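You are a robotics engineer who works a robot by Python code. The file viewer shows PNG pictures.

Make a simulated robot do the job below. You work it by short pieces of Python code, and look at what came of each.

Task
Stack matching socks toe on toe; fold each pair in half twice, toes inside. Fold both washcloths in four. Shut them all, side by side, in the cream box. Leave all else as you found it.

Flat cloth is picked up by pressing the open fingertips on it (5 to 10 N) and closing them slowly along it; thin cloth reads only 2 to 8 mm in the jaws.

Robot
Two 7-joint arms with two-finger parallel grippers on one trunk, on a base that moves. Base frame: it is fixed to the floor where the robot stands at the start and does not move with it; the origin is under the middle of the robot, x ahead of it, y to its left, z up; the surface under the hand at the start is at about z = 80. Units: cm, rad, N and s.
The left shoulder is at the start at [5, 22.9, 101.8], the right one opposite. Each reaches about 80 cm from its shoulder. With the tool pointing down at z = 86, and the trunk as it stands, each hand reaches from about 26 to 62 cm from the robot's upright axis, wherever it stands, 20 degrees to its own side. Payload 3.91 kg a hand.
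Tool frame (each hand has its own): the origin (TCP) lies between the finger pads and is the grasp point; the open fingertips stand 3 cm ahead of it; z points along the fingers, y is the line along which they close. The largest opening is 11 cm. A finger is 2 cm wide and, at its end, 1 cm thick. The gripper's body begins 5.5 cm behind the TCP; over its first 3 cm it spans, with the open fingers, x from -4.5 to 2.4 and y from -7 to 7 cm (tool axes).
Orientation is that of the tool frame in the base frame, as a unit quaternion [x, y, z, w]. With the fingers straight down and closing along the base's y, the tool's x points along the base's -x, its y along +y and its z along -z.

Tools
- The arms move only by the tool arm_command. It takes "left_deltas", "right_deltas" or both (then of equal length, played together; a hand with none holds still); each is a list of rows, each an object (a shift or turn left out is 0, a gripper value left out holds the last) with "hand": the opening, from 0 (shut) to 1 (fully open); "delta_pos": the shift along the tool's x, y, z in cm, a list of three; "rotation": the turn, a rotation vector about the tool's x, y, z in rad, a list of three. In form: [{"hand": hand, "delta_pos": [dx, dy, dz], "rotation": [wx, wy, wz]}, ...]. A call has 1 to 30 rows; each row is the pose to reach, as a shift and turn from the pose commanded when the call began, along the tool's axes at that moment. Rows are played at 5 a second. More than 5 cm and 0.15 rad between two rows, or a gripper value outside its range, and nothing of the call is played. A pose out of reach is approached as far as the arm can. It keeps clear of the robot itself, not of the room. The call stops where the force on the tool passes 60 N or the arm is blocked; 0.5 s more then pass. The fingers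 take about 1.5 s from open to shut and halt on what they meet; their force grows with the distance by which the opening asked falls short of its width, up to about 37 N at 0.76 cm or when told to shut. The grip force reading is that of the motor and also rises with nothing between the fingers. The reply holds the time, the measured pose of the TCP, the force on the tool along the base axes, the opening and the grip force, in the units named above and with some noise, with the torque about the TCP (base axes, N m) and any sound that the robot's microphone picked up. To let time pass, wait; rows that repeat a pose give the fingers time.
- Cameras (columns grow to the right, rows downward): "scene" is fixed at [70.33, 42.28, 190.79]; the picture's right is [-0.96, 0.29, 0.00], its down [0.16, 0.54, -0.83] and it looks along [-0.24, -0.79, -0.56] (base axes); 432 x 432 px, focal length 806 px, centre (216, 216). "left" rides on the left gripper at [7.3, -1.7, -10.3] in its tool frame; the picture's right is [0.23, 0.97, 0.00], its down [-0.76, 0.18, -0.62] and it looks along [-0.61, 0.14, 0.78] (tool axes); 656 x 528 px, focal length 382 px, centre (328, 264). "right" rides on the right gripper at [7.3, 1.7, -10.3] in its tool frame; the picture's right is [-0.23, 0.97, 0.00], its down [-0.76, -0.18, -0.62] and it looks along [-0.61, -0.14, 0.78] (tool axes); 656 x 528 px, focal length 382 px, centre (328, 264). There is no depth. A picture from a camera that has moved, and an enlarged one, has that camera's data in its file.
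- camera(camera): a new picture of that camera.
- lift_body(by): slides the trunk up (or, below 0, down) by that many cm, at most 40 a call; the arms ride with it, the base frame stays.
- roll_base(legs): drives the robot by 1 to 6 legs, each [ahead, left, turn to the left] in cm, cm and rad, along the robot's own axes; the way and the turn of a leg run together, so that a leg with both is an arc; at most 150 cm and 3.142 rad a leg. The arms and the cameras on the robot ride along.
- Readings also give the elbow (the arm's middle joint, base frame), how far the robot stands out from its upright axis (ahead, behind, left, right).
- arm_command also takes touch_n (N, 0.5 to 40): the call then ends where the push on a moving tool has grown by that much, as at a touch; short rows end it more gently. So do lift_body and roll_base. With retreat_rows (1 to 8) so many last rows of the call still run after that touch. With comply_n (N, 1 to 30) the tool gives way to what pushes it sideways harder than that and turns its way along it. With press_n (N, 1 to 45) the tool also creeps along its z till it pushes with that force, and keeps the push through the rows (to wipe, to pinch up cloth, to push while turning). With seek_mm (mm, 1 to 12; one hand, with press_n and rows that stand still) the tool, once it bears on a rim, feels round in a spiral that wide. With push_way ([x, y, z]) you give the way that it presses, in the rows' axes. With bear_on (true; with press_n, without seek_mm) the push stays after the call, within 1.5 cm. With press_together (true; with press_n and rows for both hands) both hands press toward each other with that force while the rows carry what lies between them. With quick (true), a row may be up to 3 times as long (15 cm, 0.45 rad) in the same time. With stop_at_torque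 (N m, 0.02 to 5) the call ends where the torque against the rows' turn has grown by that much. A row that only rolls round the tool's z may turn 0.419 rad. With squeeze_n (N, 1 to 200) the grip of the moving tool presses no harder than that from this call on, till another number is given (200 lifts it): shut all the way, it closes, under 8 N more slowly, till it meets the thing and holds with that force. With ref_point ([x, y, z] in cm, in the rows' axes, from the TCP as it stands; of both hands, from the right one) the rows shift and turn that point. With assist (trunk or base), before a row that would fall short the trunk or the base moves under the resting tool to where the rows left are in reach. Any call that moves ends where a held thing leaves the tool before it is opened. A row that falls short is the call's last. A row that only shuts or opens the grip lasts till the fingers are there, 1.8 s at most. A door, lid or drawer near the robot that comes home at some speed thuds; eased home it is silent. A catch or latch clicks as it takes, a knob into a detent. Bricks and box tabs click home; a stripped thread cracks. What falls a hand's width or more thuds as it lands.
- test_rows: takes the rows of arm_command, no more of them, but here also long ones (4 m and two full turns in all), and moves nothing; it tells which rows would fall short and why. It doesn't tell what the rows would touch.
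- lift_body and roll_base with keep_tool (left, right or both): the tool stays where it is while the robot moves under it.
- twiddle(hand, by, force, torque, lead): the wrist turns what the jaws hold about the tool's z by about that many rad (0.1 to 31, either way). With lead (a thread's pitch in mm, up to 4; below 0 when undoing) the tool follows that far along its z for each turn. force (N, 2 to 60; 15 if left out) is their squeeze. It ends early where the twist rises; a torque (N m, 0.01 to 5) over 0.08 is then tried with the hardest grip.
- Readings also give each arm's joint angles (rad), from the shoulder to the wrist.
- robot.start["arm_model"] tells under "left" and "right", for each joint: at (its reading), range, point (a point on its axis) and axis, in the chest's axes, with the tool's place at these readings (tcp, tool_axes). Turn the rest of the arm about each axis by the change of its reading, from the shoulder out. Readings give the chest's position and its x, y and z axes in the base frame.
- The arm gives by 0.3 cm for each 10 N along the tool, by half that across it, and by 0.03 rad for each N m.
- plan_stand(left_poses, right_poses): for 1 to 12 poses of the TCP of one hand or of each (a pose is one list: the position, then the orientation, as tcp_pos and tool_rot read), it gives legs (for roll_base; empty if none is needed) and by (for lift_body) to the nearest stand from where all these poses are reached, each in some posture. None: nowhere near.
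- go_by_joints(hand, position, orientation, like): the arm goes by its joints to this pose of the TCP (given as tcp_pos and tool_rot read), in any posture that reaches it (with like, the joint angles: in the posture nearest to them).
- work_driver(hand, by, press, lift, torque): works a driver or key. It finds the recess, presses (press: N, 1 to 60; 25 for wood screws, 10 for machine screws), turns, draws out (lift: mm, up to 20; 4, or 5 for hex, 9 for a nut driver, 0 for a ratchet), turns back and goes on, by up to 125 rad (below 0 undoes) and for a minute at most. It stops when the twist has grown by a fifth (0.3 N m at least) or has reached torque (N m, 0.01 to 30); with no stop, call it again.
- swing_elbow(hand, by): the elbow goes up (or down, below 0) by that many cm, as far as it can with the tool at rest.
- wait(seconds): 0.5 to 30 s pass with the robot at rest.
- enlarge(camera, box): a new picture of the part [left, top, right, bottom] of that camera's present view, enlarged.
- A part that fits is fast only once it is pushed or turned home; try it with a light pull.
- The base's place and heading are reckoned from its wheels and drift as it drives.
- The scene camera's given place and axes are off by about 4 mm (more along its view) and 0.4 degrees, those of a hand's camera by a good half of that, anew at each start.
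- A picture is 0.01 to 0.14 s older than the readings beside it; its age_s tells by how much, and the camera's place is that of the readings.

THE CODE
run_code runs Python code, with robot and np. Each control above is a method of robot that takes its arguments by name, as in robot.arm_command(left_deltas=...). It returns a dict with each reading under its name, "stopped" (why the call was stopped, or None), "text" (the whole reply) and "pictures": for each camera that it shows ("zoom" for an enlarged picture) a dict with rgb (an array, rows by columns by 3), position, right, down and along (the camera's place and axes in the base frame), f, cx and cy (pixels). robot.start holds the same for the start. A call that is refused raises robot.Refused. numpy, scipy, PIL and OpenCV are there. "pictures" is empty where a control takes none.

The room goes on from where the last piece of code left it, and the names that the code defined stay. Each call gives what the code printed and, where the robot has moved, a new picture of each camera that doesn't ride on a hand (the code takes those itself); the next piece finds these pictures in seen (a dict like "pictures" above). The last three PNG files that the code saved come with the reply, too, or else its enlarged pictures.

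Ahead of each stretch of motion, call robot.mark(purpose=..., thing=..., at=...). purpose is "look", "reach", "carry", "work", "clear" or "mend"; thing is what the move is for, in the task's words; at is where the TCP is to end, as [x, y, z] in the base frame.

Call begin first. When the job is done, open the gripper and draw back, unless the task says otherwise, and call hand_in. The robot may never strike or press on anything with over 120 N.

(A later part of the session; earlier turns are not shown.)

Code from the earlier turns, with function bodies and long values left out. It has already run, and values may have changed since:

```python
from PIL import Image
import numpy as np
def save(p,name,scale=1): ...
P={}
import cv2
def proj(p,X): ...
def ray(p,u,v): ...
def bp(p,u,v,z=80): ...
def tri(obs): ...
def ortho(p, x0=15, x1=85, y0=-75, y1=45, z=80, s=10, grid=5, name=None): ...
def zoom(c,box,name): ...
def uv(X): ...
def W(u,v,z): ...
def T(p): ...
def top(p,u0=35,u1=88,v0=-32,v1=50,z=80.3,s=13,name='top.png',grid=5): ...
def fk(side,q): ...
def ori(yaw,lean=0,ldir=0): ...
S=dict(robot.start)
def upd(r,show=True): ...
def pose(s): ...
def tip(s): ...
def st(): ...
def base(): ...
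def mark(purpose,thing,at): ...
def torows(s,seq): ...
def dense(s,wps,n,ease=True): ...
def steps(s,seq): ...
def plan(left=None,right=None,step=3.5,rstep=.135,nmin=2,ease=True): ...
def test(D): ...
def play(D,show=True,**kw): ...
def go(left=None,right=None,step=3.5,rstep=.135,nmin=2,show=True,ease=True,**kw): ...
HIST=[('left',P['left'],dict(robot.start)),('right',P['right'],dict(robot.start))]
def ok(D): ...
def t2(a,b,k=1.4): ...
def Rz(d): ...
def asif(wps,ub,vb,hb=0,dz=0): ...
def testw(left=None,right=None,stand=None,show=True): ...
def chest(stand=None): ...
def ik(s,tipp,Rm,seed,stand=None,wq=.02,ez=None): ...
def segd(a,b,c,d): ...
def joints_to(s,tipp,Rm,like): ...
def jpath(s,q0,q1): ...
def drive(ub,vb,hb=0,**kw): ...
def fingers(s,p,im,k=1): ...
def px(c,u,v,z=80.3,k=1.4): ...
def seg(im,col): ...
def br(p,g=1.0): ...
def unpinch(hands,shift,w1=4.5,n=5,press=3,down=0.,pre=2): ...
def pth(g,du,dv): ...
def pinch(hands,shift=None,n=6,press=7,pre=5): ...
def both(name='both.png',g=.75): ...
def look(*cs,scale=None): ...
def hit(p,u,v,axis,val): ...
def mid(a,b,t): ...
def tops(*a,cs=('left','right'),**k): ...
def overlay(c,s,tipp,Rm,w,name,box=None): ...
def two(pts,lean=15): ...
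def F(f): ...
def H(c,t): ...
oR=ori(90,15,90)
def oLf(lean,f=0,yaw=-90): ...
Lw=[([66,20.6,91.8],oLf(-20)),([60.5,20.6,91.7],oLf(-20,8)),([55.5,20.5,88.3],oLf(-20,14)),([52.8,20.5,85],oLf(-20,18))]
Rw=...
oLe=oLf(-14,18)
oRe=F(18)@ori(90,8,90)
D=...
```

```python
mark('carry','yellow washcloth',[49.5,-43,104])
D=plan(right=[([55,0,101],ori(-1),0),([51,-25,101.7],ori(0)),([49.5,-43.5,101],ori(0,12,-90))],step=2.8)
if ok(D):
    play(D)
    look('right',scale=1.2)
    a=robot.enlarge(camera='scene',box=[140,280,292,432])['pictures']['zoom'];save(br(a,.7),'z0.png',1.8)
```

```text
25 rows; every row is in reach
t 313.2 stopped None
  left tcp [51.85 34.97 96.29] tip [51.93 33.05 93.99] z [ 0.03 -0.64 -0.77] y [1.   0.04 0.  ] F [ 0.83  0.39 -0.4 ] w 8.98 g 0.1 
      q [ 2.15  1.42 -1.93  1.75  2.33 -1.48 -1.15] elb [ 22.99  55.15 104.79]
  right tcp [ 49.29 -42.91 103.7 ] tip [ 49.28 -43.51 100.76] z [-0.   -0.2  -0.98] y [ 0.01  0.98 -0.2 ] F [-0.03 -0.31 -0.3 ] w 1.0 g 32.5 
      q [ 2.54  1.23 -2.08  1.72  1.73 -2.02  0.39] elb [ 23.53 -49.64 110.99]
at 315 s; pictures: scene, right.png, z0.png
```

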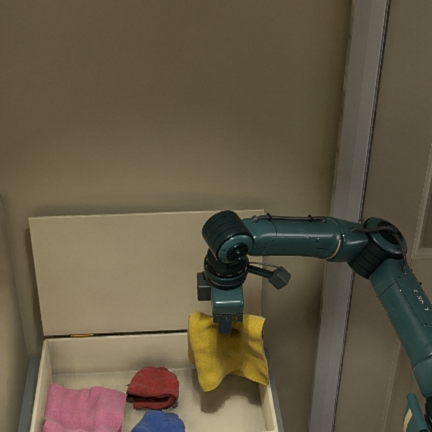

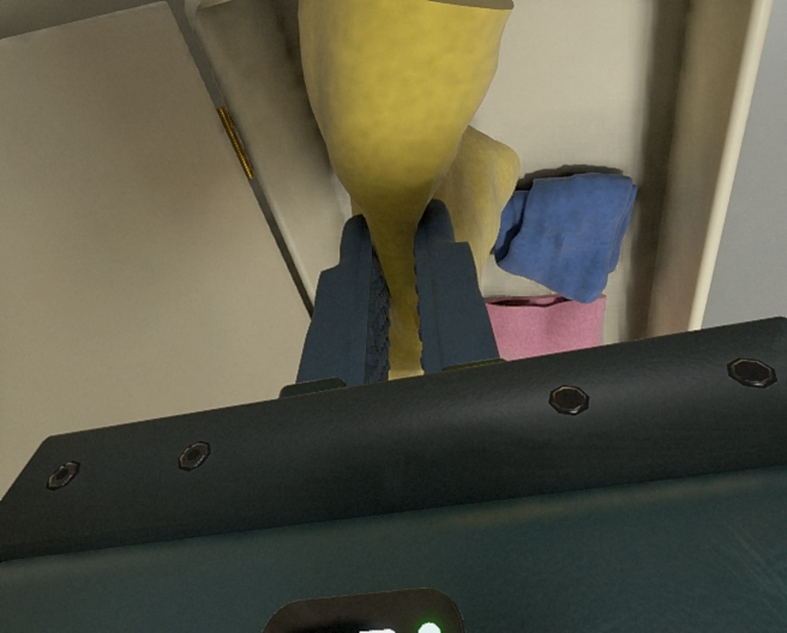

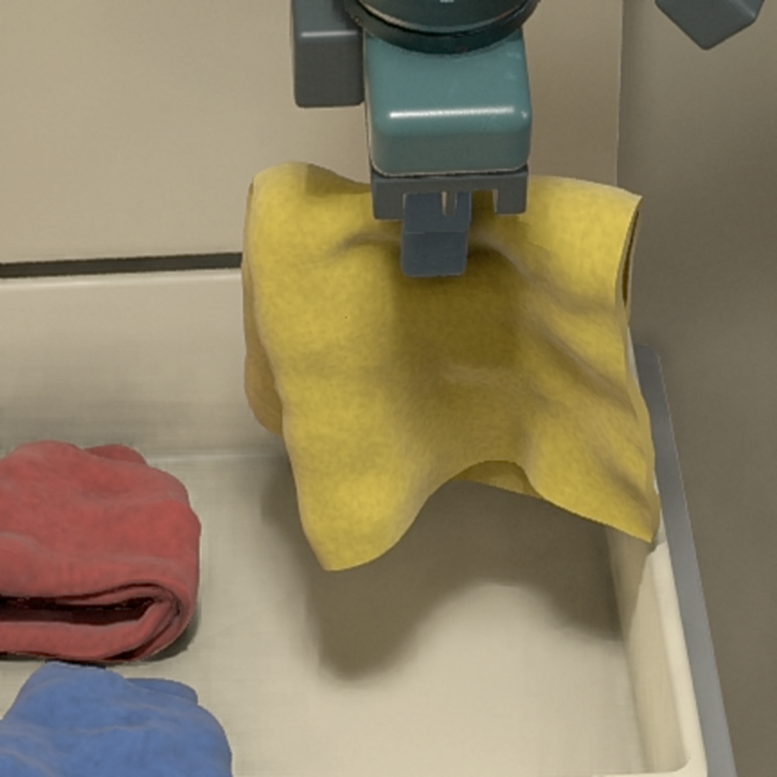

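```python
Sa=T(a);Rc=T(P['right'])
f=hit(a,434/1.8,275/1.8,1,-42.0);print('finger',f)
print('far corner',tri([(Sa,335/1.8,570/1.8),(Rc,518/1.2,165/1.2)]))
for n,(u,v) in dict(tl=(250,185),tr=(642,197),near=(652,542),mid=(490,462),mid2=(490,487),backfar=(262,425)).items():
    print(n,[hit(a,u/1.8,v/1.8,1,vv) for vv in(-40,-43.5,-47)])
print('blue',uv(bp(a,232/1.8,770/1.8,82)),'red',uv(bp(a,200/1.8,530/1.8,82.5)),'floor near',uv(bp(a,645/1.8,770/1.8,80.4)),uv(bp(a,612/1.8,560/1.8,80.4)),'rim',uv(bp(a,690/1.8,765/1.8,87)))
print('blue R',px('right',580,174,82,1.2),px('right',635,180,81.5,1.2),'rim',px('right',762,20,87,1.2),px('right',700,320,87,1.2),px('right',192,5,87,1.2))
```

```text
finger [ 50.3 -42.  100.3]
far corner (array([ 53.07, -40.1 ,  88.51]), [array([10.6,  6.2]), array([-4.1, 11.2])])
tl [array([ 56.22, -40.  , 106.25]), array([ 56.11, -43.5 , 103.2 ]), array([ 56.  , -47.  , 100.14])]
tr [array([ 43.97, -40.  , 104.95]), array([ 43.42, -43.5 , 101.85]), array([ 42.87, -47.  ,  98.74])]
near [array([ 43.11, -40.  ,  89.69]), array([ 42.52, -43.5 ,  86.03]), array([ 41.94, -47.  ,  82.38])]
mid [array([ 48.59, -40.  ,  93.81]), array([ 48.21, -43.5 ,  90.3 ]), array([ 47.82, -47.  ,  86.79])]
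mid2 [array([ 48.58, -40.  ,  92.66]), array([ 48.19, -43.5 ,  89.12]), array([ 47.81, -47.  ,  85.57])]
backfar [array([ 56.02, -40.  ,  96.02]), array([ 55.91, -43.5 ,  92.6 ]), array([ 55.79, -47.  ,  89.17])]
blue [ 57.38 -38.02  82.  ] red [ 58.04 -48.69  82.5 ] floor near [ 43.23 -38.35  80.4 ] [ 43.18 -48.12  80.4 ] rim [ 42.71 -32.75  87.  ]
blue R [ 56.31 -36.01  82.  ] [ 57.51 -32.51  81.5 ] rim [ 48.09 -29.12  87.  ] [ 65.48 -28.97  87.  ] [ 41.61 -55.71  87.  ]
at 315 s; pictures: none, as the robot has not moved
```

```python
st()
uu=50.0
mark('carry','yellow washcloth',[uu,-35.9,85.8])
D=plan(right=[([uu+.4,-48.5,98],ori(0,24,-90),0),([uu+.3,-52,94.3],ori(0,31,-90)),([uu,-51.8,92.1],ori(0,32,-90)),([uu,-47.3,91.2],ori(0,30,-90)),([uu,-42,87.2],ori(0,22,-90)),([uu,-36.6,83],ori(0,14,-90))],step=1.5)
if ok(D):
    n=len(D['right']);k=int(np.argmin([abs(p[0][1]+3*p[1][1,2]+45.5)+(50 if i<n/2 else 0) for i,p in enumerate(D['right'])]))
    play(D)
    look('right',scale=1.2)
    a=robot.enlarge(camera='scene',box=[140,300,292,432])['pictures']['zoom'];save(br(a,.7),'z0.png',1.8)
```

```text
t 313.2 stopped None
  left tcp [51.85 34.97 96.29] tip [51.93 33.05 93.99] z [ 0.03 -0.64 -0.77] y [1.   0.04 0.  ] F [ 0.83  0.39 -0.4 ] w 8.98 g 0.1 
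      q [ 2.15  1.42 -1.93  1.75  2.33 -1.48 -1.15] elb [ 22.99  55.15 104.79]
  right tcp [ 49.29 -42.91 103.7 ] tip [ 49.28 -43.51 100.76] z [-0.   -0.2  -0.98] y [ 0.01  0.98 -0.2 ] F [-0.03 -0.31 -0.3 ] w 1.0 g 32.5 
      q [ 2.54  1.23 -2.08  1.72  1.73 -2.02  0.39] elb [ 23.53 -49.64 110.99]
33 rows; every row is in reach
t 323.6 stopped None
  left tcp [51.85 34.96 96.29] tip [51.93 33.04 93.99] z [ 0.03 -0.64 -0.77] y [1.   0.04 0.  ] F [ 0.86  0.3  -0.3 ] w 8.98 g 0.0 
      q [ 2.15  1.42 -1.93  1.75  2.33 -1.48 -1.15] elb [ 22.99  55.15 104.79]
  right tcp [ 49.97 -35.9   85.96] tip [ 49.98 -36.63  83.05] z [ 0.   -0.24 -0.97] y [ 0.    0.97 -0.24] F [-0.11 -0.43  0.3 ] w 0.97 g 31.5 
      q [ 2.15  1.24 -2.16  2.04  1.54 -1.62  0.74] elb [ 26.34 -49.81 107.3 ]
at 324 s; pictures: scene, right.png, z0.png
```

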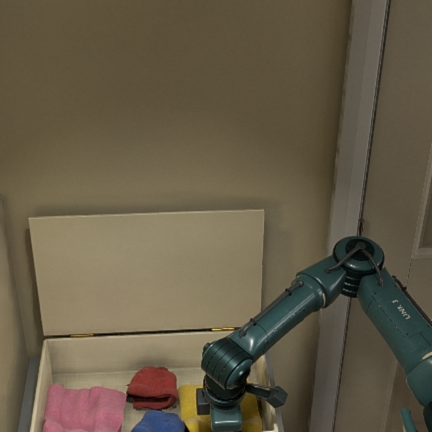

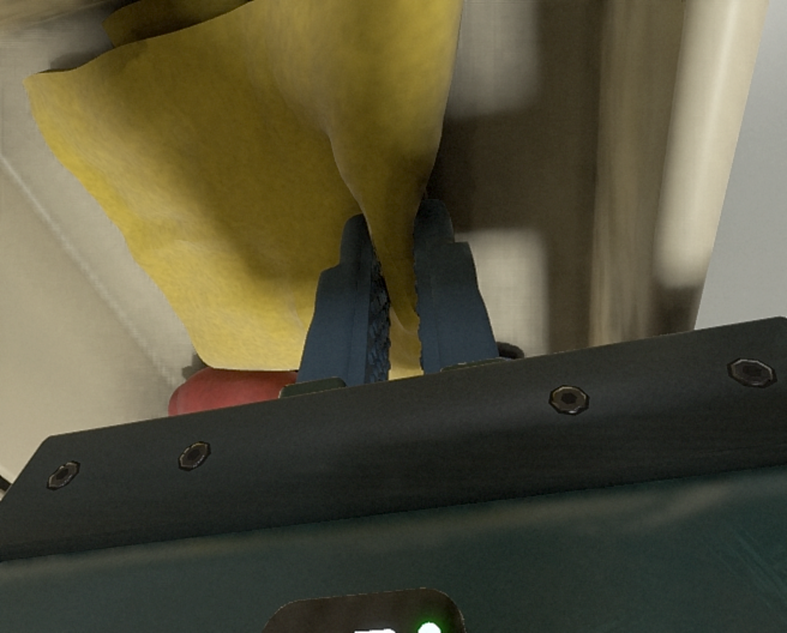

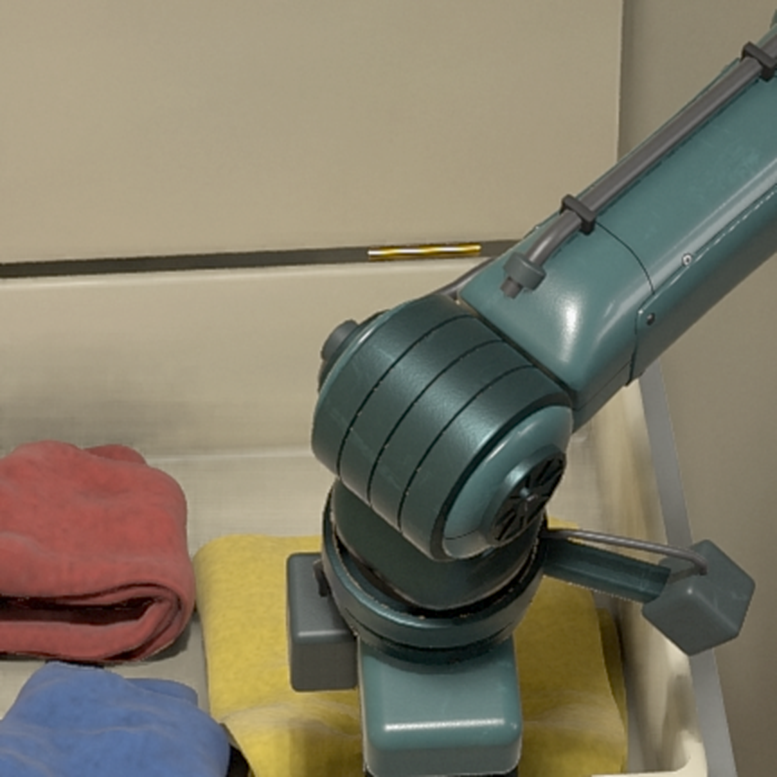

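```python
mark('clear','yellow washcloth',[48,-41,98])
go(right=[([uu,-36.4,83],ori(0,14,-90),3.2)],nmin=4,show=False)
D=plan(right=[([uu,-35.6,86],ori(0,12,-90)),([uu-.3,-35.4,89],ori(0,8,-90)),([48,-41,95],ori(0,10,-60),10)],step=2)
if ok(D):
    play(D)
    look('right',scale=1.4)
    top(br(P['right'],.8),38,86,-58,-28,z=82,s=18,name='t.png',grid=2)
    a=robot.enlarge(camera='right',box=[100,0,480,320])['pictures']['zoom'];save(br(a,.7),'z0.png',1.5)
```

```text
9 rows; every row is in reach
t 327.5 stopped None
  left tcp [51.85 34.98 96.28] tip [51.93 33.06 93.98] z [ 0.03 -0.64 -0.77] y [1.   0.04 0.  ] F [ 1.03  0.44 -0.1 ] w 8.98 g 0.0 
      q [ 2.15  1.42 -1.93  1.75  2.33 -1.48 -1.15] elb [ 22.99  55.15 104.79]
  right tcp [ 47.83 -40.58  98.01] tip [ 48.09 -41.02  95.05] z [ 0.08 -0.15 -0.99] y [ 0.    0.99 -0.15] F [0.05 0.22 0.  ] w 10.0 g 0.0 
      q [ 2.41  1.4  -1.98  1.95  1.68 -1.9   0.5 ] elb [ 21.34 -51.15 106.5 ]
at 327 s; pictures: scene, right.png, t.png, z0.png
```

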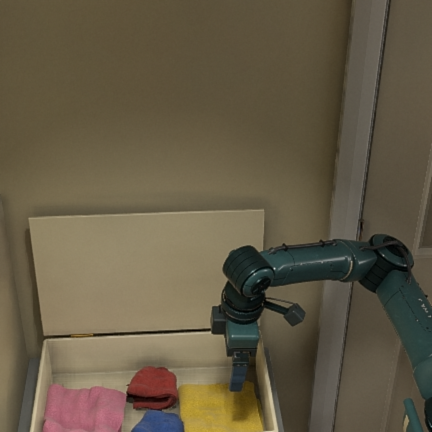

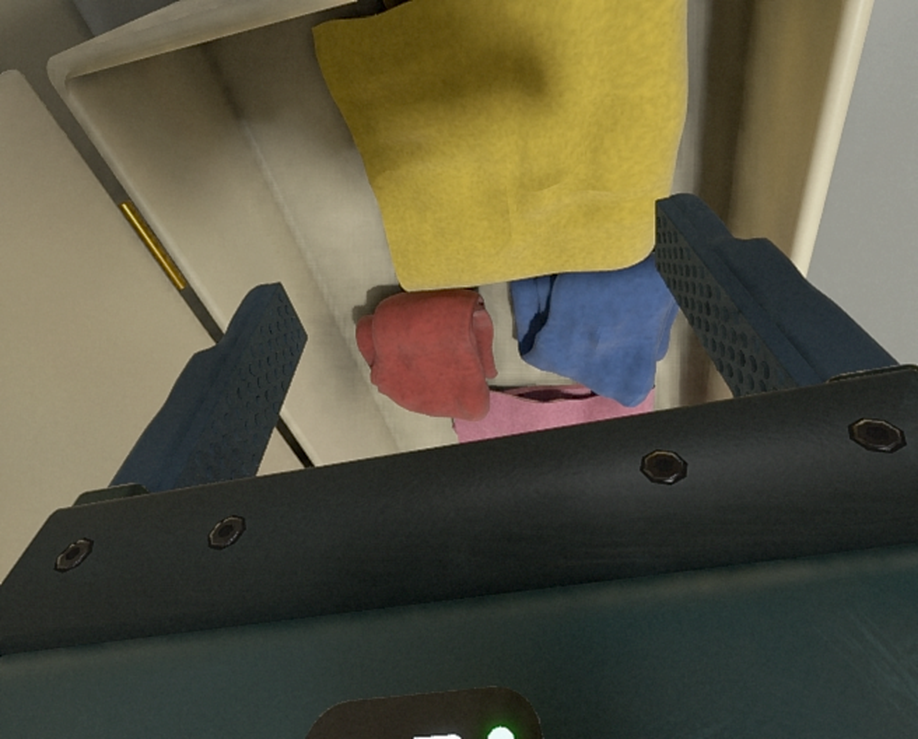

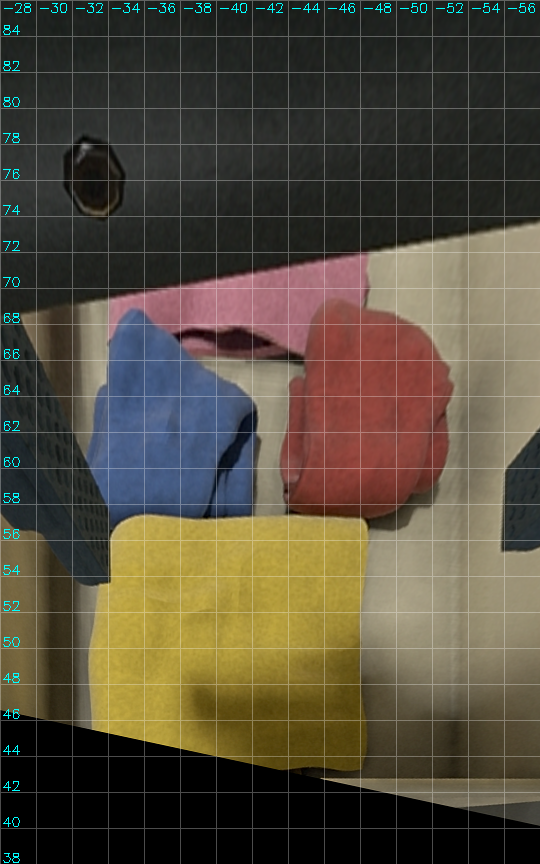

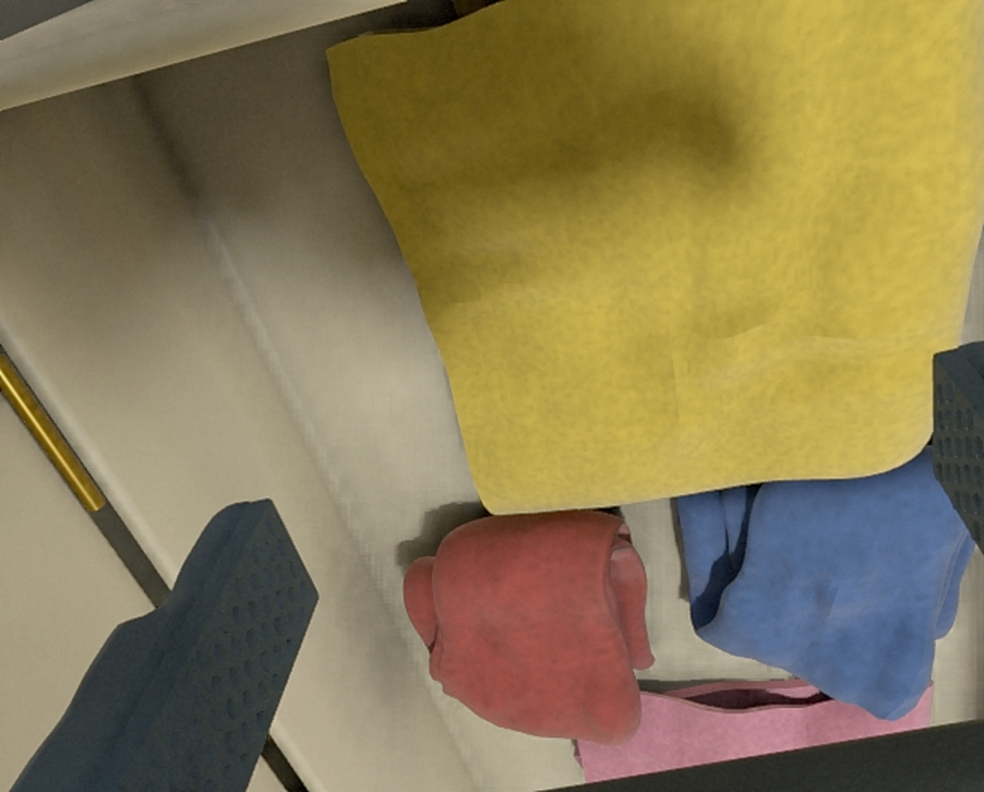

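```python
pv=[h for h in HIST if h[0]=='right'][-2][1]
for n,(u,v,z) in dict(top=(25,78,82),low=(105,25,81),low2=(112,45,81),topfar=(205,368,82)).items(): print(n,uv(bp(pv,u/1.2,v/1.2,z)))
Image.fromarray(cv2.resize(br(pv,.5)['rgb'][0:130,0:260],None,fx=4,fy=4,interpolation=cv2.INTER_CUBIC)).save('z1.png')
a=robot.enlarge(camera='scene',box=[110,355,280,432])['pictures']['zoom'];save(br(a,.7),'z0.png',2.2)
b=robot.enlarge(camera='right',box=[240,180,500,330])['pictures']['zoom'];save(br(b,.7),'z2.png',1.6)
```

```text
top [ 43.11 -48.49  82.  ]
low [ 42.38 -45.16  81.  ]
low2 [ 42.92 -45.3   81.  ]
topfar [ 57.31 -49.38  82.  ]
at 327 s; pictures: z1.png, z0.png, z2.png
```

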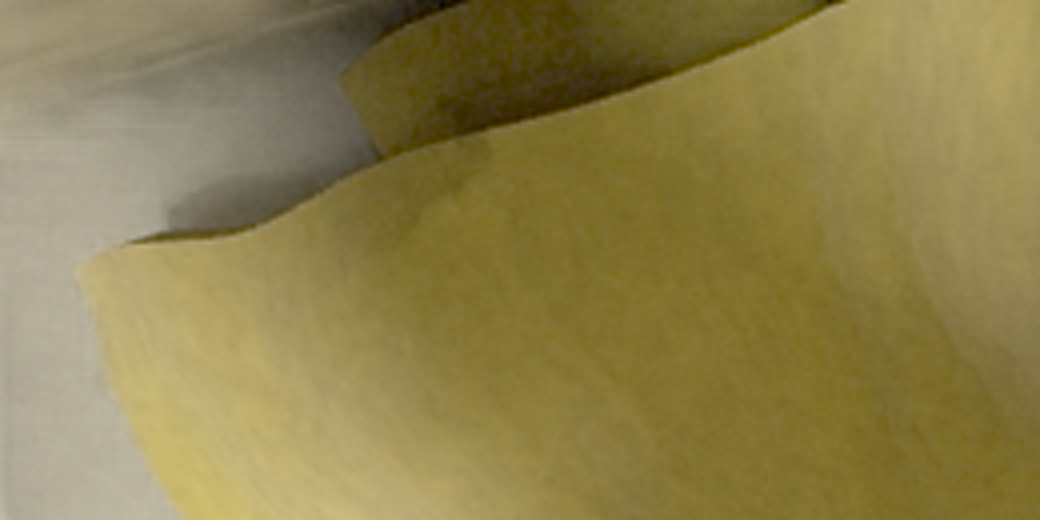

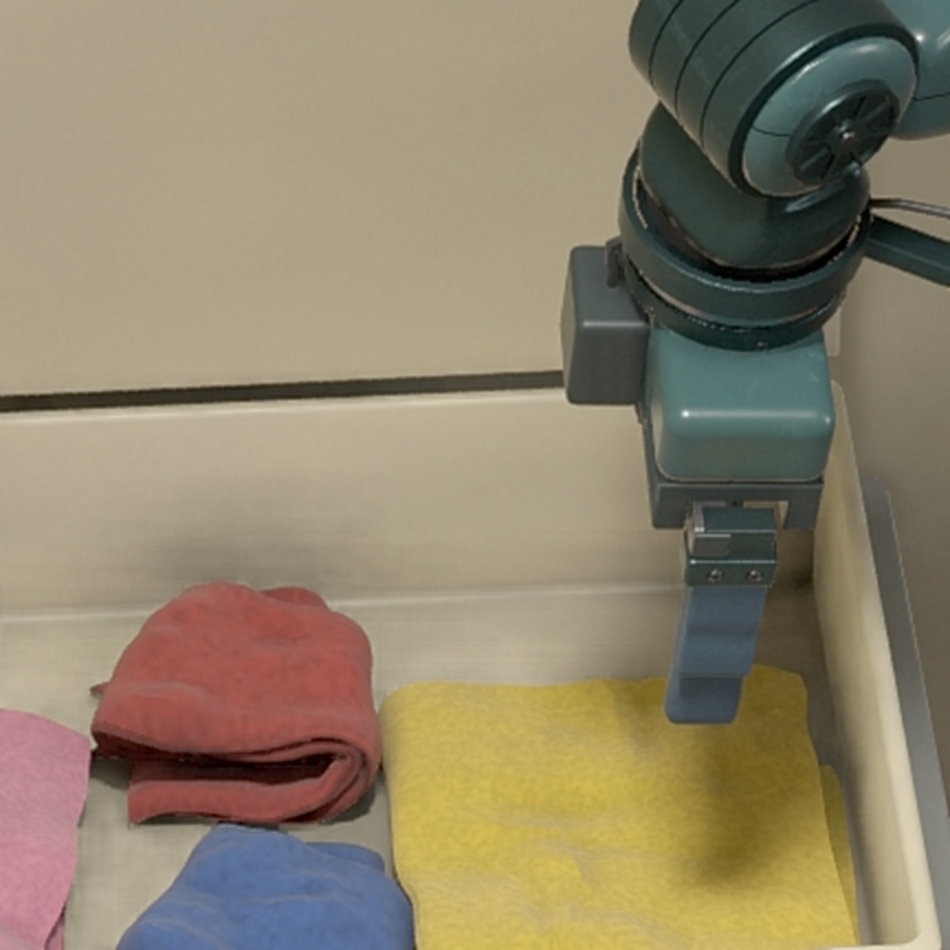

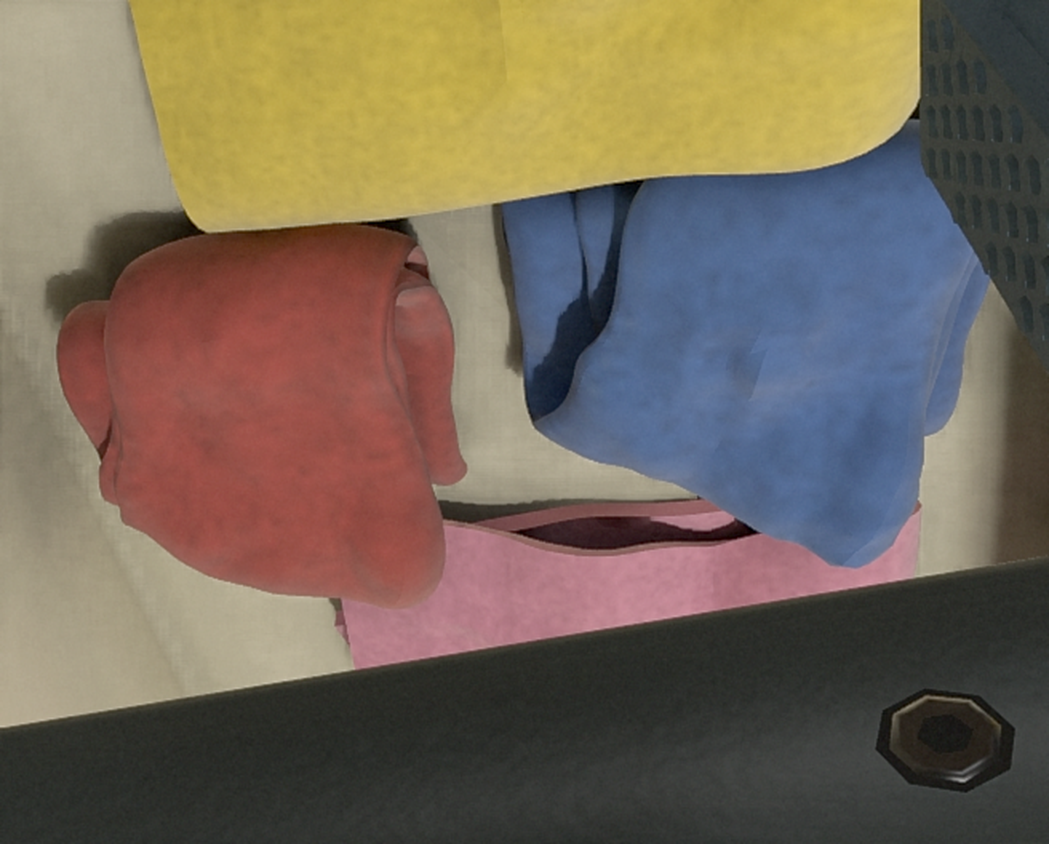

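```python
s1=robot.enlarge(camera='scene',box=[0,180,110,400])['pictures']['zoom'];save(br(s1,.6),'z0.png',2)
s2=robot.enlarge(camera='scene',box=[220,180,350,432])['pictures']['zoom'];save(br(s2,.6),'z1.png',2)
p245=[h for h in HIST if h[0]=='right' and abs(h[2]['clock']-245.3)<.3][0][1]
save(br(p245,.6),'z2.png',1.5)
```

```text
at 327 s; pictures: z0.png, z1.png, z2.png
```

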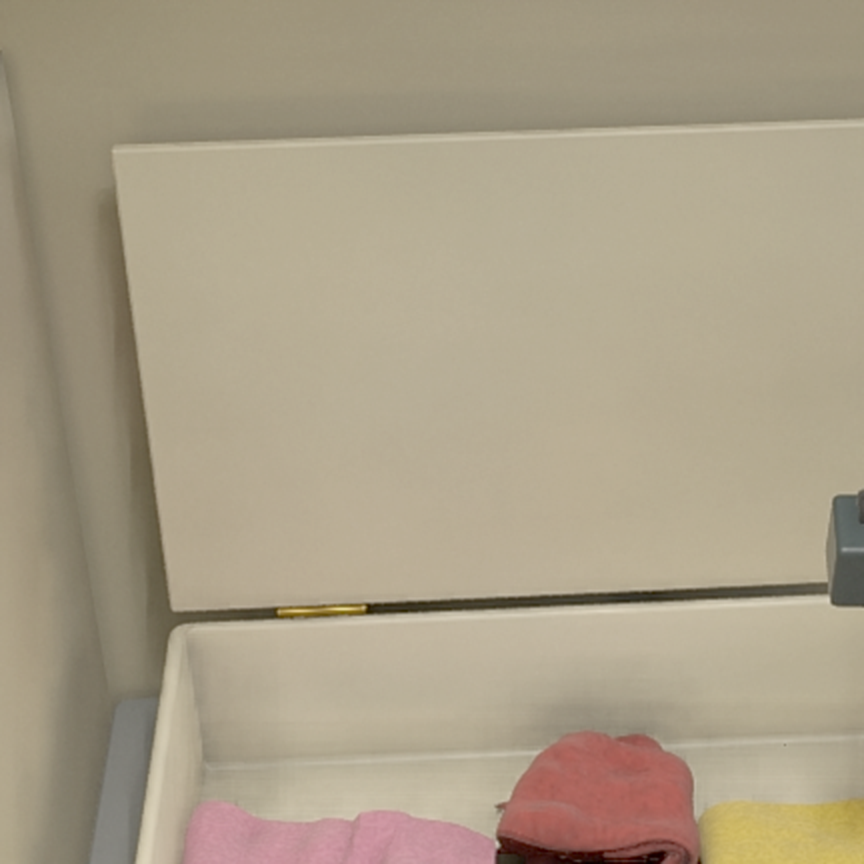

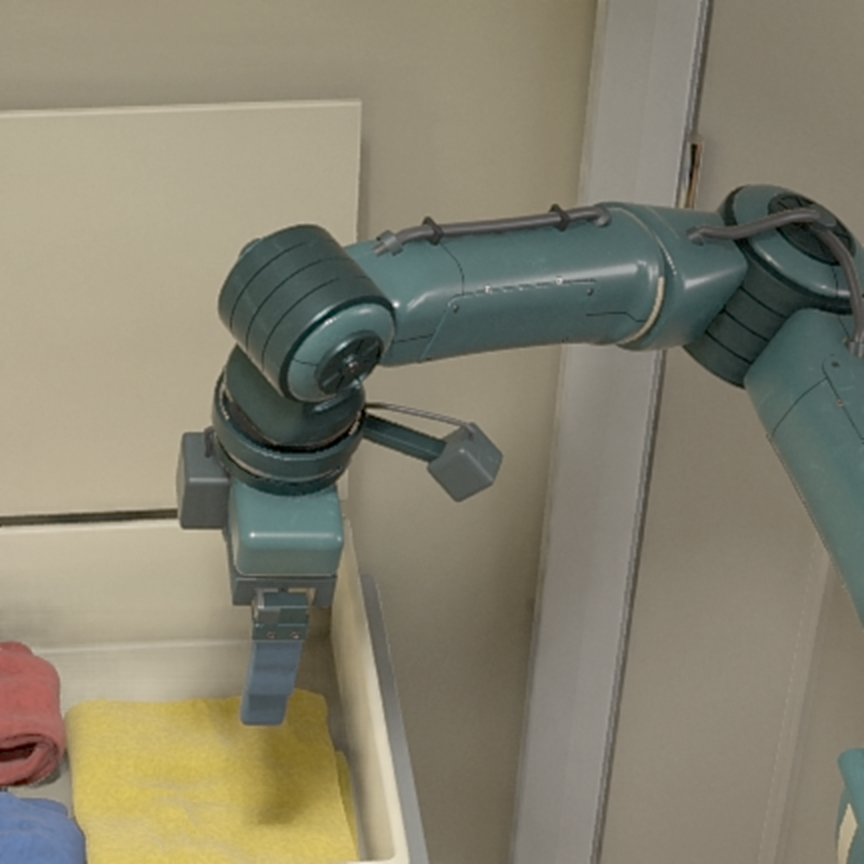

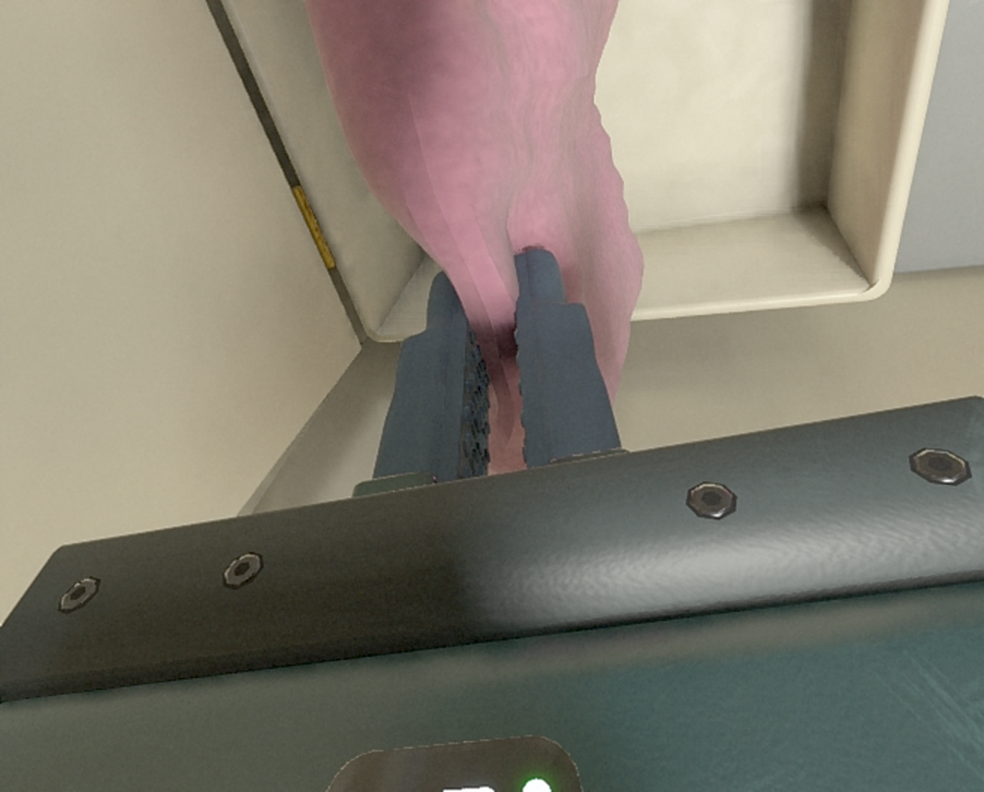

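```python
bf=uv(bp(s1,171/2,610/2,87.6));bn=uv(bp(s2,348/2,500/2,87.6));print('lid bottom',bf,bn,'rim far',uv(bp(s1,175/2,628/2,87)))
print('hinge',uv(bp(s1,322/2,611/2,87.2)))
for vv in(-57,-58,-59,-60,-61,-62):
    f_=hit(s1,112/2,153/2,1,vv);n_=hit(s2,361/2,106/2,1,vv);print(vv,f_,n_,'width',f_[0]-n_[0],'len',np.hypot(f_[1]-bf[1],f_[2]-87.6))
print('table corner',uv(bp(s1,116/2,702/2,80)),uv(bp(s2,372/2,577/2,80)),uv(bp(s1,92/2,860/2,80)))
print('wall corner',[hit(s1,u/2,v/2,0,uu_) for (u,v) in[(5,60),(108,690)] for uu_ in(86,86.5)])
print('wall corner R',[hit(p245,238/1.5,512/1.5,0,uu_) for uu_ in(85,85.5)],[hit(p245,280/1.5,455/1.5,0,uu_) for uu_ in(85,85.5)])
Pn=P['right']
print('R now: hinge',px('right',125,205,87.2),px('right',183,289,87.2),'lid corner',px('right',22,71,87.6),'rim corner',px('right',48,62,87),'front rim',px('right',868,5,87),px('right',808,270,87),px('right',850,5,87))
```

```text
lid bottom [ 82.97 -58.    87.6 ] [ 42.09 -57.55  87.6 ] rim far [ 82.79 -57.38  87.  ]
hinge [ 75.84 -57.83  87.2 ]
-57 [ 82.15 -57.   114.64] [ 42.34 -57.   114.25] width 39.816517959613144 len 27.059423165257726
-58 [ 82.36 -58.   113.97] [ 42.19 -58.   113.58] width 40.16650682604873 len 26.371523325122045
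-59 [ 82.56 -59.   113.3 ] [ 42.04 -59.   112.91] width 40.51649569248431 len 25.721550739897843
-60 [ 82.76 -60.   112.63] [ 41.89 -60.   112.23] width 40.8664845589199 len 25.11245053692563
-61 [ 82.96 -61.   111.96] [ 41.74 -61.   111.56] width 41.21647342535549 len 24.547265448531075
-62 [ 83.16 -62.   111.29] [ 41.59 -62.   110.89] width 41.56646229179107 len 24.029094439001895
table corner [ 86.76 -59.92  80.  ] [ 40.25 -59.32  80.  ] [ 86.67 -49.43  80.  ]
wall corner [array([ 86.  , -57.25, 119.38]), array([ 86.5 , -59.38, 118.04]), array([ 86.  , -55.56,  84.95]), array([ 86.5 , -57.66,  82.97])]
wall corner R [array([ 85.  , -60.47,  98.38]), array([ 85.5 , -61.04,  97.98])] [array([ 85.  , -60.21,  94.28]), array([ 85.5 , -60.77,  93.78])]
R now: hinge [ 47.13 -57.43  87.2 ] [ 51.79 -57.52  87.2 ] lid corner [ 41.46 -57.34  87.6 ] rim corner [ 41.47 -56.61  87.  ] front rim [ 45.54 -28.89  87.  ] [ 55.07 -28.74  87.  ] [ 45.44 -29.38  87.  ]
at 327 s; pictures: none, as the robot has not moved
```

```python
oH=ori(0,55,-90);print(oH)
mark('reach','lid of the cream box',[58,-47.5,115])
D=plan(right=[([52,-42,104],ori(0,32,-90),6),([58,-50,113],oH,6)],step=3)
okk=ok(D)
testw(right=[([52,-42,104],ori(0,32,-90)),([58,-50,113],oH),([58,-58.5,110],oH),([58,-45,110],oH),([58,-35,102],oH),([58,-29,90],oH),([58,-24,90],oH)])
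if okk:
    play(D)
    look('right',scale=1.4)
```

```text
[[-1.    0.    0.  ]
 [-0.    0.57 -0.82]
 [-0.   -0.82 -0.57]]
10 rows; every row is in reach
None every row is in reach
t 329.8 stopped None
  left tcp [51.85 34.97 96.28] tip [51.93 33.05 93.98] z [ 0.03 -0.64 -0.77] y [1.   0.04 0.  ] F [ 1.01  0.54 -0.6 ] w 8.98 g 0.0 
      q [ 2.15  1.42 -1.93  1.76  2.33 -1.48 -1.15] elb [ 22.98  55.25 104.88]
  right tcp [ 58.04 -47.51 114.74] tip [ 58.05 -49.97 113.03] z [ 0.   -0.82 -0.57] y [-0.    0.57 -0.82] F [-1.09  0.27 -0.6 ] w 5.99 g 0.0 
      q [ 2.58  0.76 -2.39  1.4   1.27 -1.94  0.12] elb [ 29.86 -41.34 120.98]
at 330 s; pictures: scene, right.png
```

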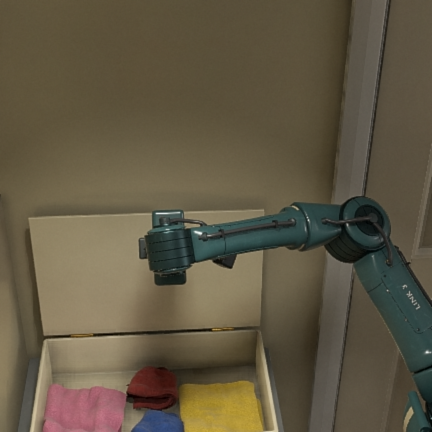

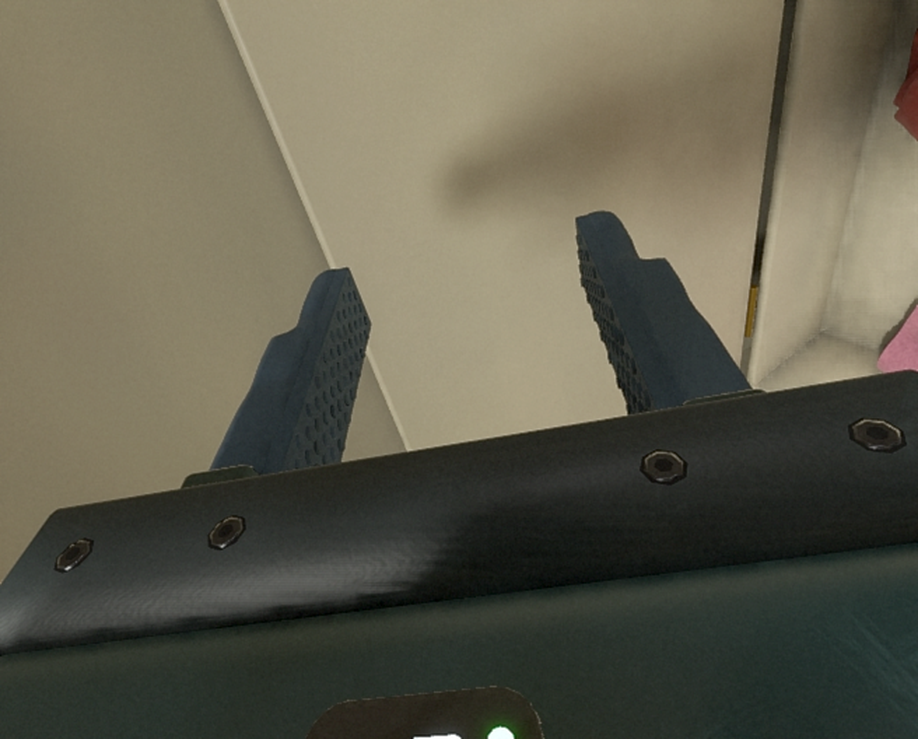

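```python
pA=P['right']
def edge_ray(p,u,v):
    q=T(p);d=ray(q,u,v);return q['position'][1:],d[1:]/np.linalg.norm(d[1:])
c,d=edge_ray(pA,270/1.4,106/1.4);print(c,d,[c+d*(vv-c[0])/d[0] for vv in(-56,-58,-60)])
mark('reach','lid of the cream box',[58,-51.5,116.5])
D=plan(right=[([58,-53.8,114.8],oH,6)],step=1.5)
if ok(D):
    play(D)
    look('right',scale=1.4)
    zz=robot.enlarge(camera='right',box=[130,60,370,300])['pictures']['zoom'];save(br(zz,.8),'z0.png',1.5)
```

```text
[-38.15 119.28] [-0.97 -0.26] [array([-56.  , 114.56]), array([-58.  , 114.03]), array([-60. , 113.5])]
4 rows; every row is in reach
t 331.0 stopped None
  left tcp [51.85 34.97 96.3 ] tip [51.93 33.05 94.  ] z [ 0.03 -0.64 -0.77] y [1.   0.04 0.  ] F [ 0.89  0.61 -0.5 ] w 8.98 g 0.0 
      q [ 2.15  1.42 -1.93  1.75  2.33 -1.48 -1.15] elb [ 22.99  55.13 104.79]
  right tcp [ 58.01 -51.38 116.5 ] tip [ 58.01 -53.84 114.78] z [ 0.   -0.82 -0.57] y [ 0.    0.57 -0.82] F [-1.94 -0.03 -0.4 ] w 5.99 g 0.1 
      q [ 2.58  0.79 -2.37  1.29  1.19 -1.91 -0.01] elb [ 29.43 -42.15 120.31]
at 331 s; pictures: scene, right.png, z0.png
```

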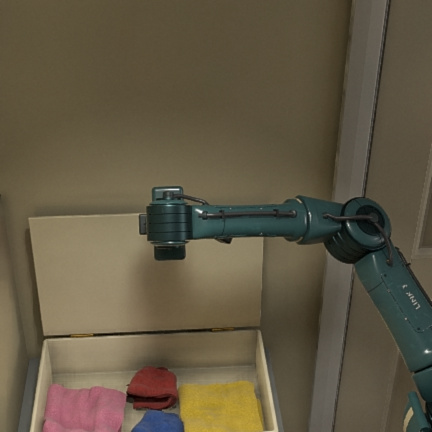

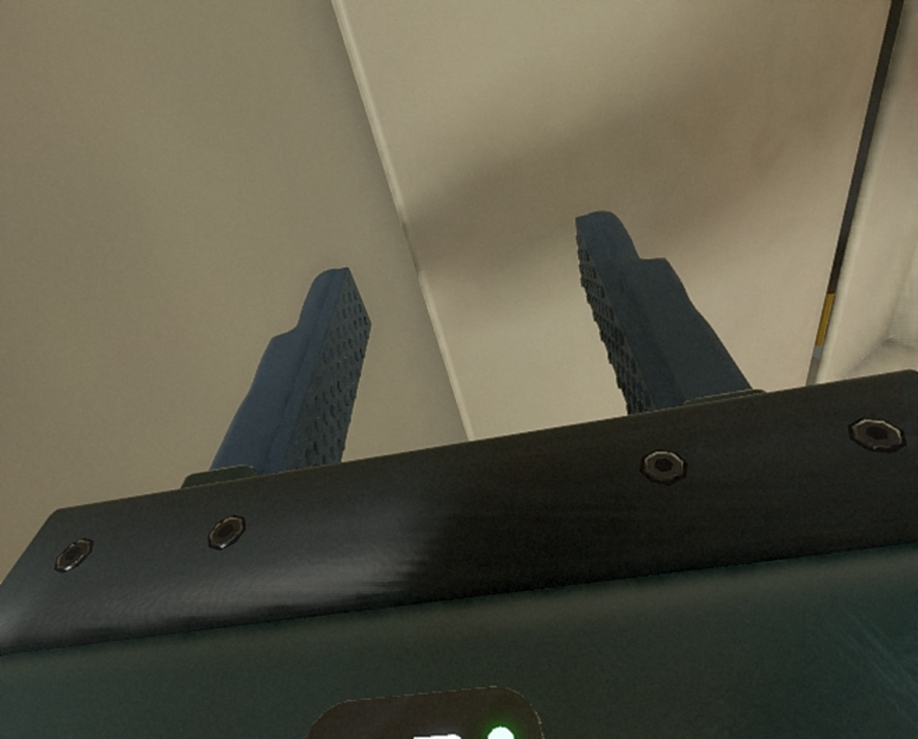

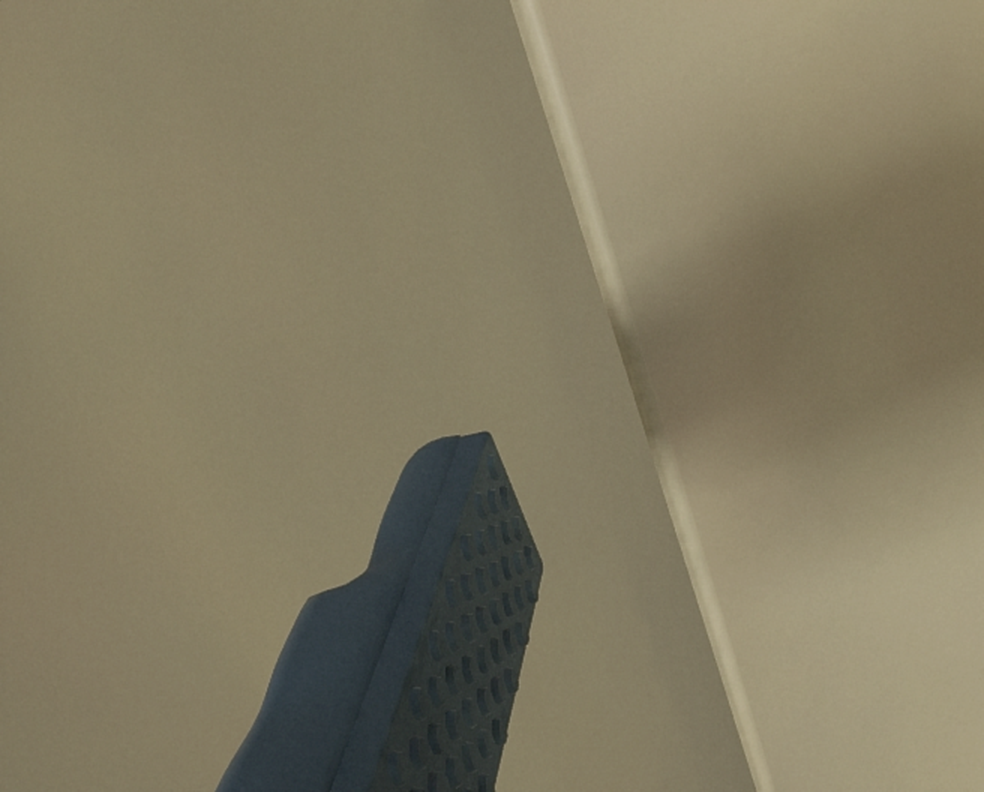

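```python
pB=P['right']
def edge_px(p,rows,lo,hi):
    g=p['rgb'].astype(float).mean(2);out=[]
    for r,(a_,b_) in zip(rows,zip(lo,hi)):
        l=cv2.GaussianBlur(g,(3,3),0)[r,a_:b_];d=np.gradient(l);k=int(np.argmax(d));w=np.clip(d[max(k-2,0):k+3],0,None)
        out.append((a_+max(k-2,0)+(w*np.arange(len(w))).sum()/w.sum()+.5,r+.5))
    return out
eA=edge_px(pA,[20,80,140,300],[150,175,203,272],[180,210,235,298]);eB=edge_px(pB,[20,80,140,290],[230,248,266,312],[258,278,296,342]);print(eA,eB)
def plane(p,pts):
    q=T(p);M=np.array([ray(q,*x) for x in pts]);n=np.linalg.svd(M)[2][-1];return n,n@q['position']
def line_at(planes,u):
    A=np.array([n[1:] for n,_ in planes]);b=np.array([d-n[0]*u for n,d in planes]);return np.linalg.lstsq(A,b,rcond=None)[0]
pls=[plane(pA,eA),plane(pB,eB)]
print('top back edge',line_at(pls,58),line_at(pls,50),line_at(pls,66))
print('hinge',tri([(T(pA),752/1.4,289/1.4),(T(pB),830/1.4,294/1.4),(T(p245),297/1.5,187/1.5)]),tri([(T(pB),821/1.4,345/1.4),(T(p245),331/1.5,266/1.5)]))
def upper(): p,Rm=pose('right');return tip('right')-Rm[:,1]*S['right_gripper_width']/2
print('upper tip',upper(),'as seen',hit(pB,348/1.4,268/1.4,0,57.05),hit(pB,371/1.4,323/1.4,0,58.95))
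# front rim from several views
p179=[h for h in HIST if h[0]=='right' and abs(h[2]['clock']-179)<.3][0][1]
print('front rim',line_at([plane(p179,[(10/1.2,203/1.2),(780/1.2,17/1.2)]),plane(p245,[(935/1.5,5/1.5),(886/1.5,270/1.5)]),plane(Pn,[(861/1.4,5/1.4),(801/1.4,270/1.4)])],58))
```

```text
[(np.float64(164.42552191085198), 20.5), (np.float64(189.6863173216885), 80.5), (np.float64(214.66426253155427), 140.5), (np.float64(281.72481547975264), 300.5)] [(np.float64(242.99093231162198), 20.5), (np.float64(261.8838036809816), 80.5), (np.float64(280.8317283324886), 140.5), (np.float64(327.60697575499785), 290.5)]
top back edge [-57.28 114.46] [-57.39 114.4 ] [-57.16 114.53]
hinge (array([ 72.06, -54.74,  89.97]), [array([ 0.5, -0.5]), array([0.2, 0.3]), array([-0.7,  0.5])]) (array([ 76.03, -54.71,  89.89]), [array([-1. ,  0.4]), array([ 0.6, -0.9])])
upper tip [ 58.01 -55.56 117.23] as seen [ 57.05 -56.   117.01] [ 58.95 -55.92 117.  ]
front rim [-30.2   89.57]
at 331 s; pictures: none, as the robot has not moved
```

```python
Hh=np.array([58,-54.4,90.1]);yH=oH[:,1];zH=oH[:,2]
def lidpt(th,r,off=0):
    t=np.radians(th);return Hh+r*np.array([0,np.sin(t),np.cos(t)])+off*np.array([0,np.cos(t),-np.sin(t)])
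def from_upper(p,w=6): return np.array(p)+yH*w/2
def from_lower(p,w=6): return np.array(p)-yH*w/2
print(lidpt(-4.6,24.7,-.5))
mark('reach','lid of the cream box',from_upper([58,-58.3,114.0])-3*zH)
go(right=[(from_upper([58,-58.1,115.8]),oH),(from_upper([58,-58.3,114.1]),oH)],step=1,touch_n=4)
look('right',scale=1.2);save(br(P['right'],.8),'z0.png',1.2)
wp=[(from_upper(lidpt(th,24.7,-.5)+1.75*zH+[0,0,.15]),oH) for th in(-2,2,6,10,14)]
mark('work','lid of the cream box',wp[-1][0]-3*zH)
go(right=wp,step=1,touch_n=8)
look('right',scale=1.2)
```

```text
[ 58.   -56.88 114.68]
t 333.2 stopped None
  left tcp [51.85 34.97 96.29] tip [51.93 33.05 93.99] z [ 0.03 -0.64 -0.77] y [1.   0.04 0.  ] F [ 0.71  0.47 -0.6 ] w 8.98 g 0.0 
      q [ 2.15  1.42 -1.93  1.75  2.33 -1.48 -1.15] elb [ 22.99  55.13 104.79]
  right tcp [ 57.97 -54.07 113.45] tip [ 57.96 -56.53 111.74] z [-0.   -0.82 -0.57] y [ 0.01  0.57 -0.82] F [-1.32 -0.5   0.4 ] w 6.01 g 1.0 
      q [ 2.52  0.89 -2.33  1.32  1.1  -1.89 -0.01] elb [ 29.26 -44.12 117.79]
t 336.9 stopped None
  left tcp [51.86 34.98 96.28] tip [51.94 33.06 93.98] z [ 0.03 -0.64 -0.77] y [1.   0.04 0.  ] F [ 0.81  0.49 -0.4 ] w 8.98 g 0.0 
      q [ 2.15  1.42 -1.93  1.75  2.33 -1.48 -1.15] elb [ 22.99  55.13 104.79]
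  right tcp [ 57.96 -46.07 112.52] tip [ 57.96 -48.52 110.79] z [-0.   -0.82 -0.58] y [-0.01  0.58 -0.82] F [-1.1   0.78 -0.6 ] w 6.0 g 0.1 
      q [ 2.49  0.81 -2.26  1.47  1.2  -2.02  0.18] elb [ 30.73 -42.47 118.89]
at 337 s; pictures: scene, z0.png, right.png
```

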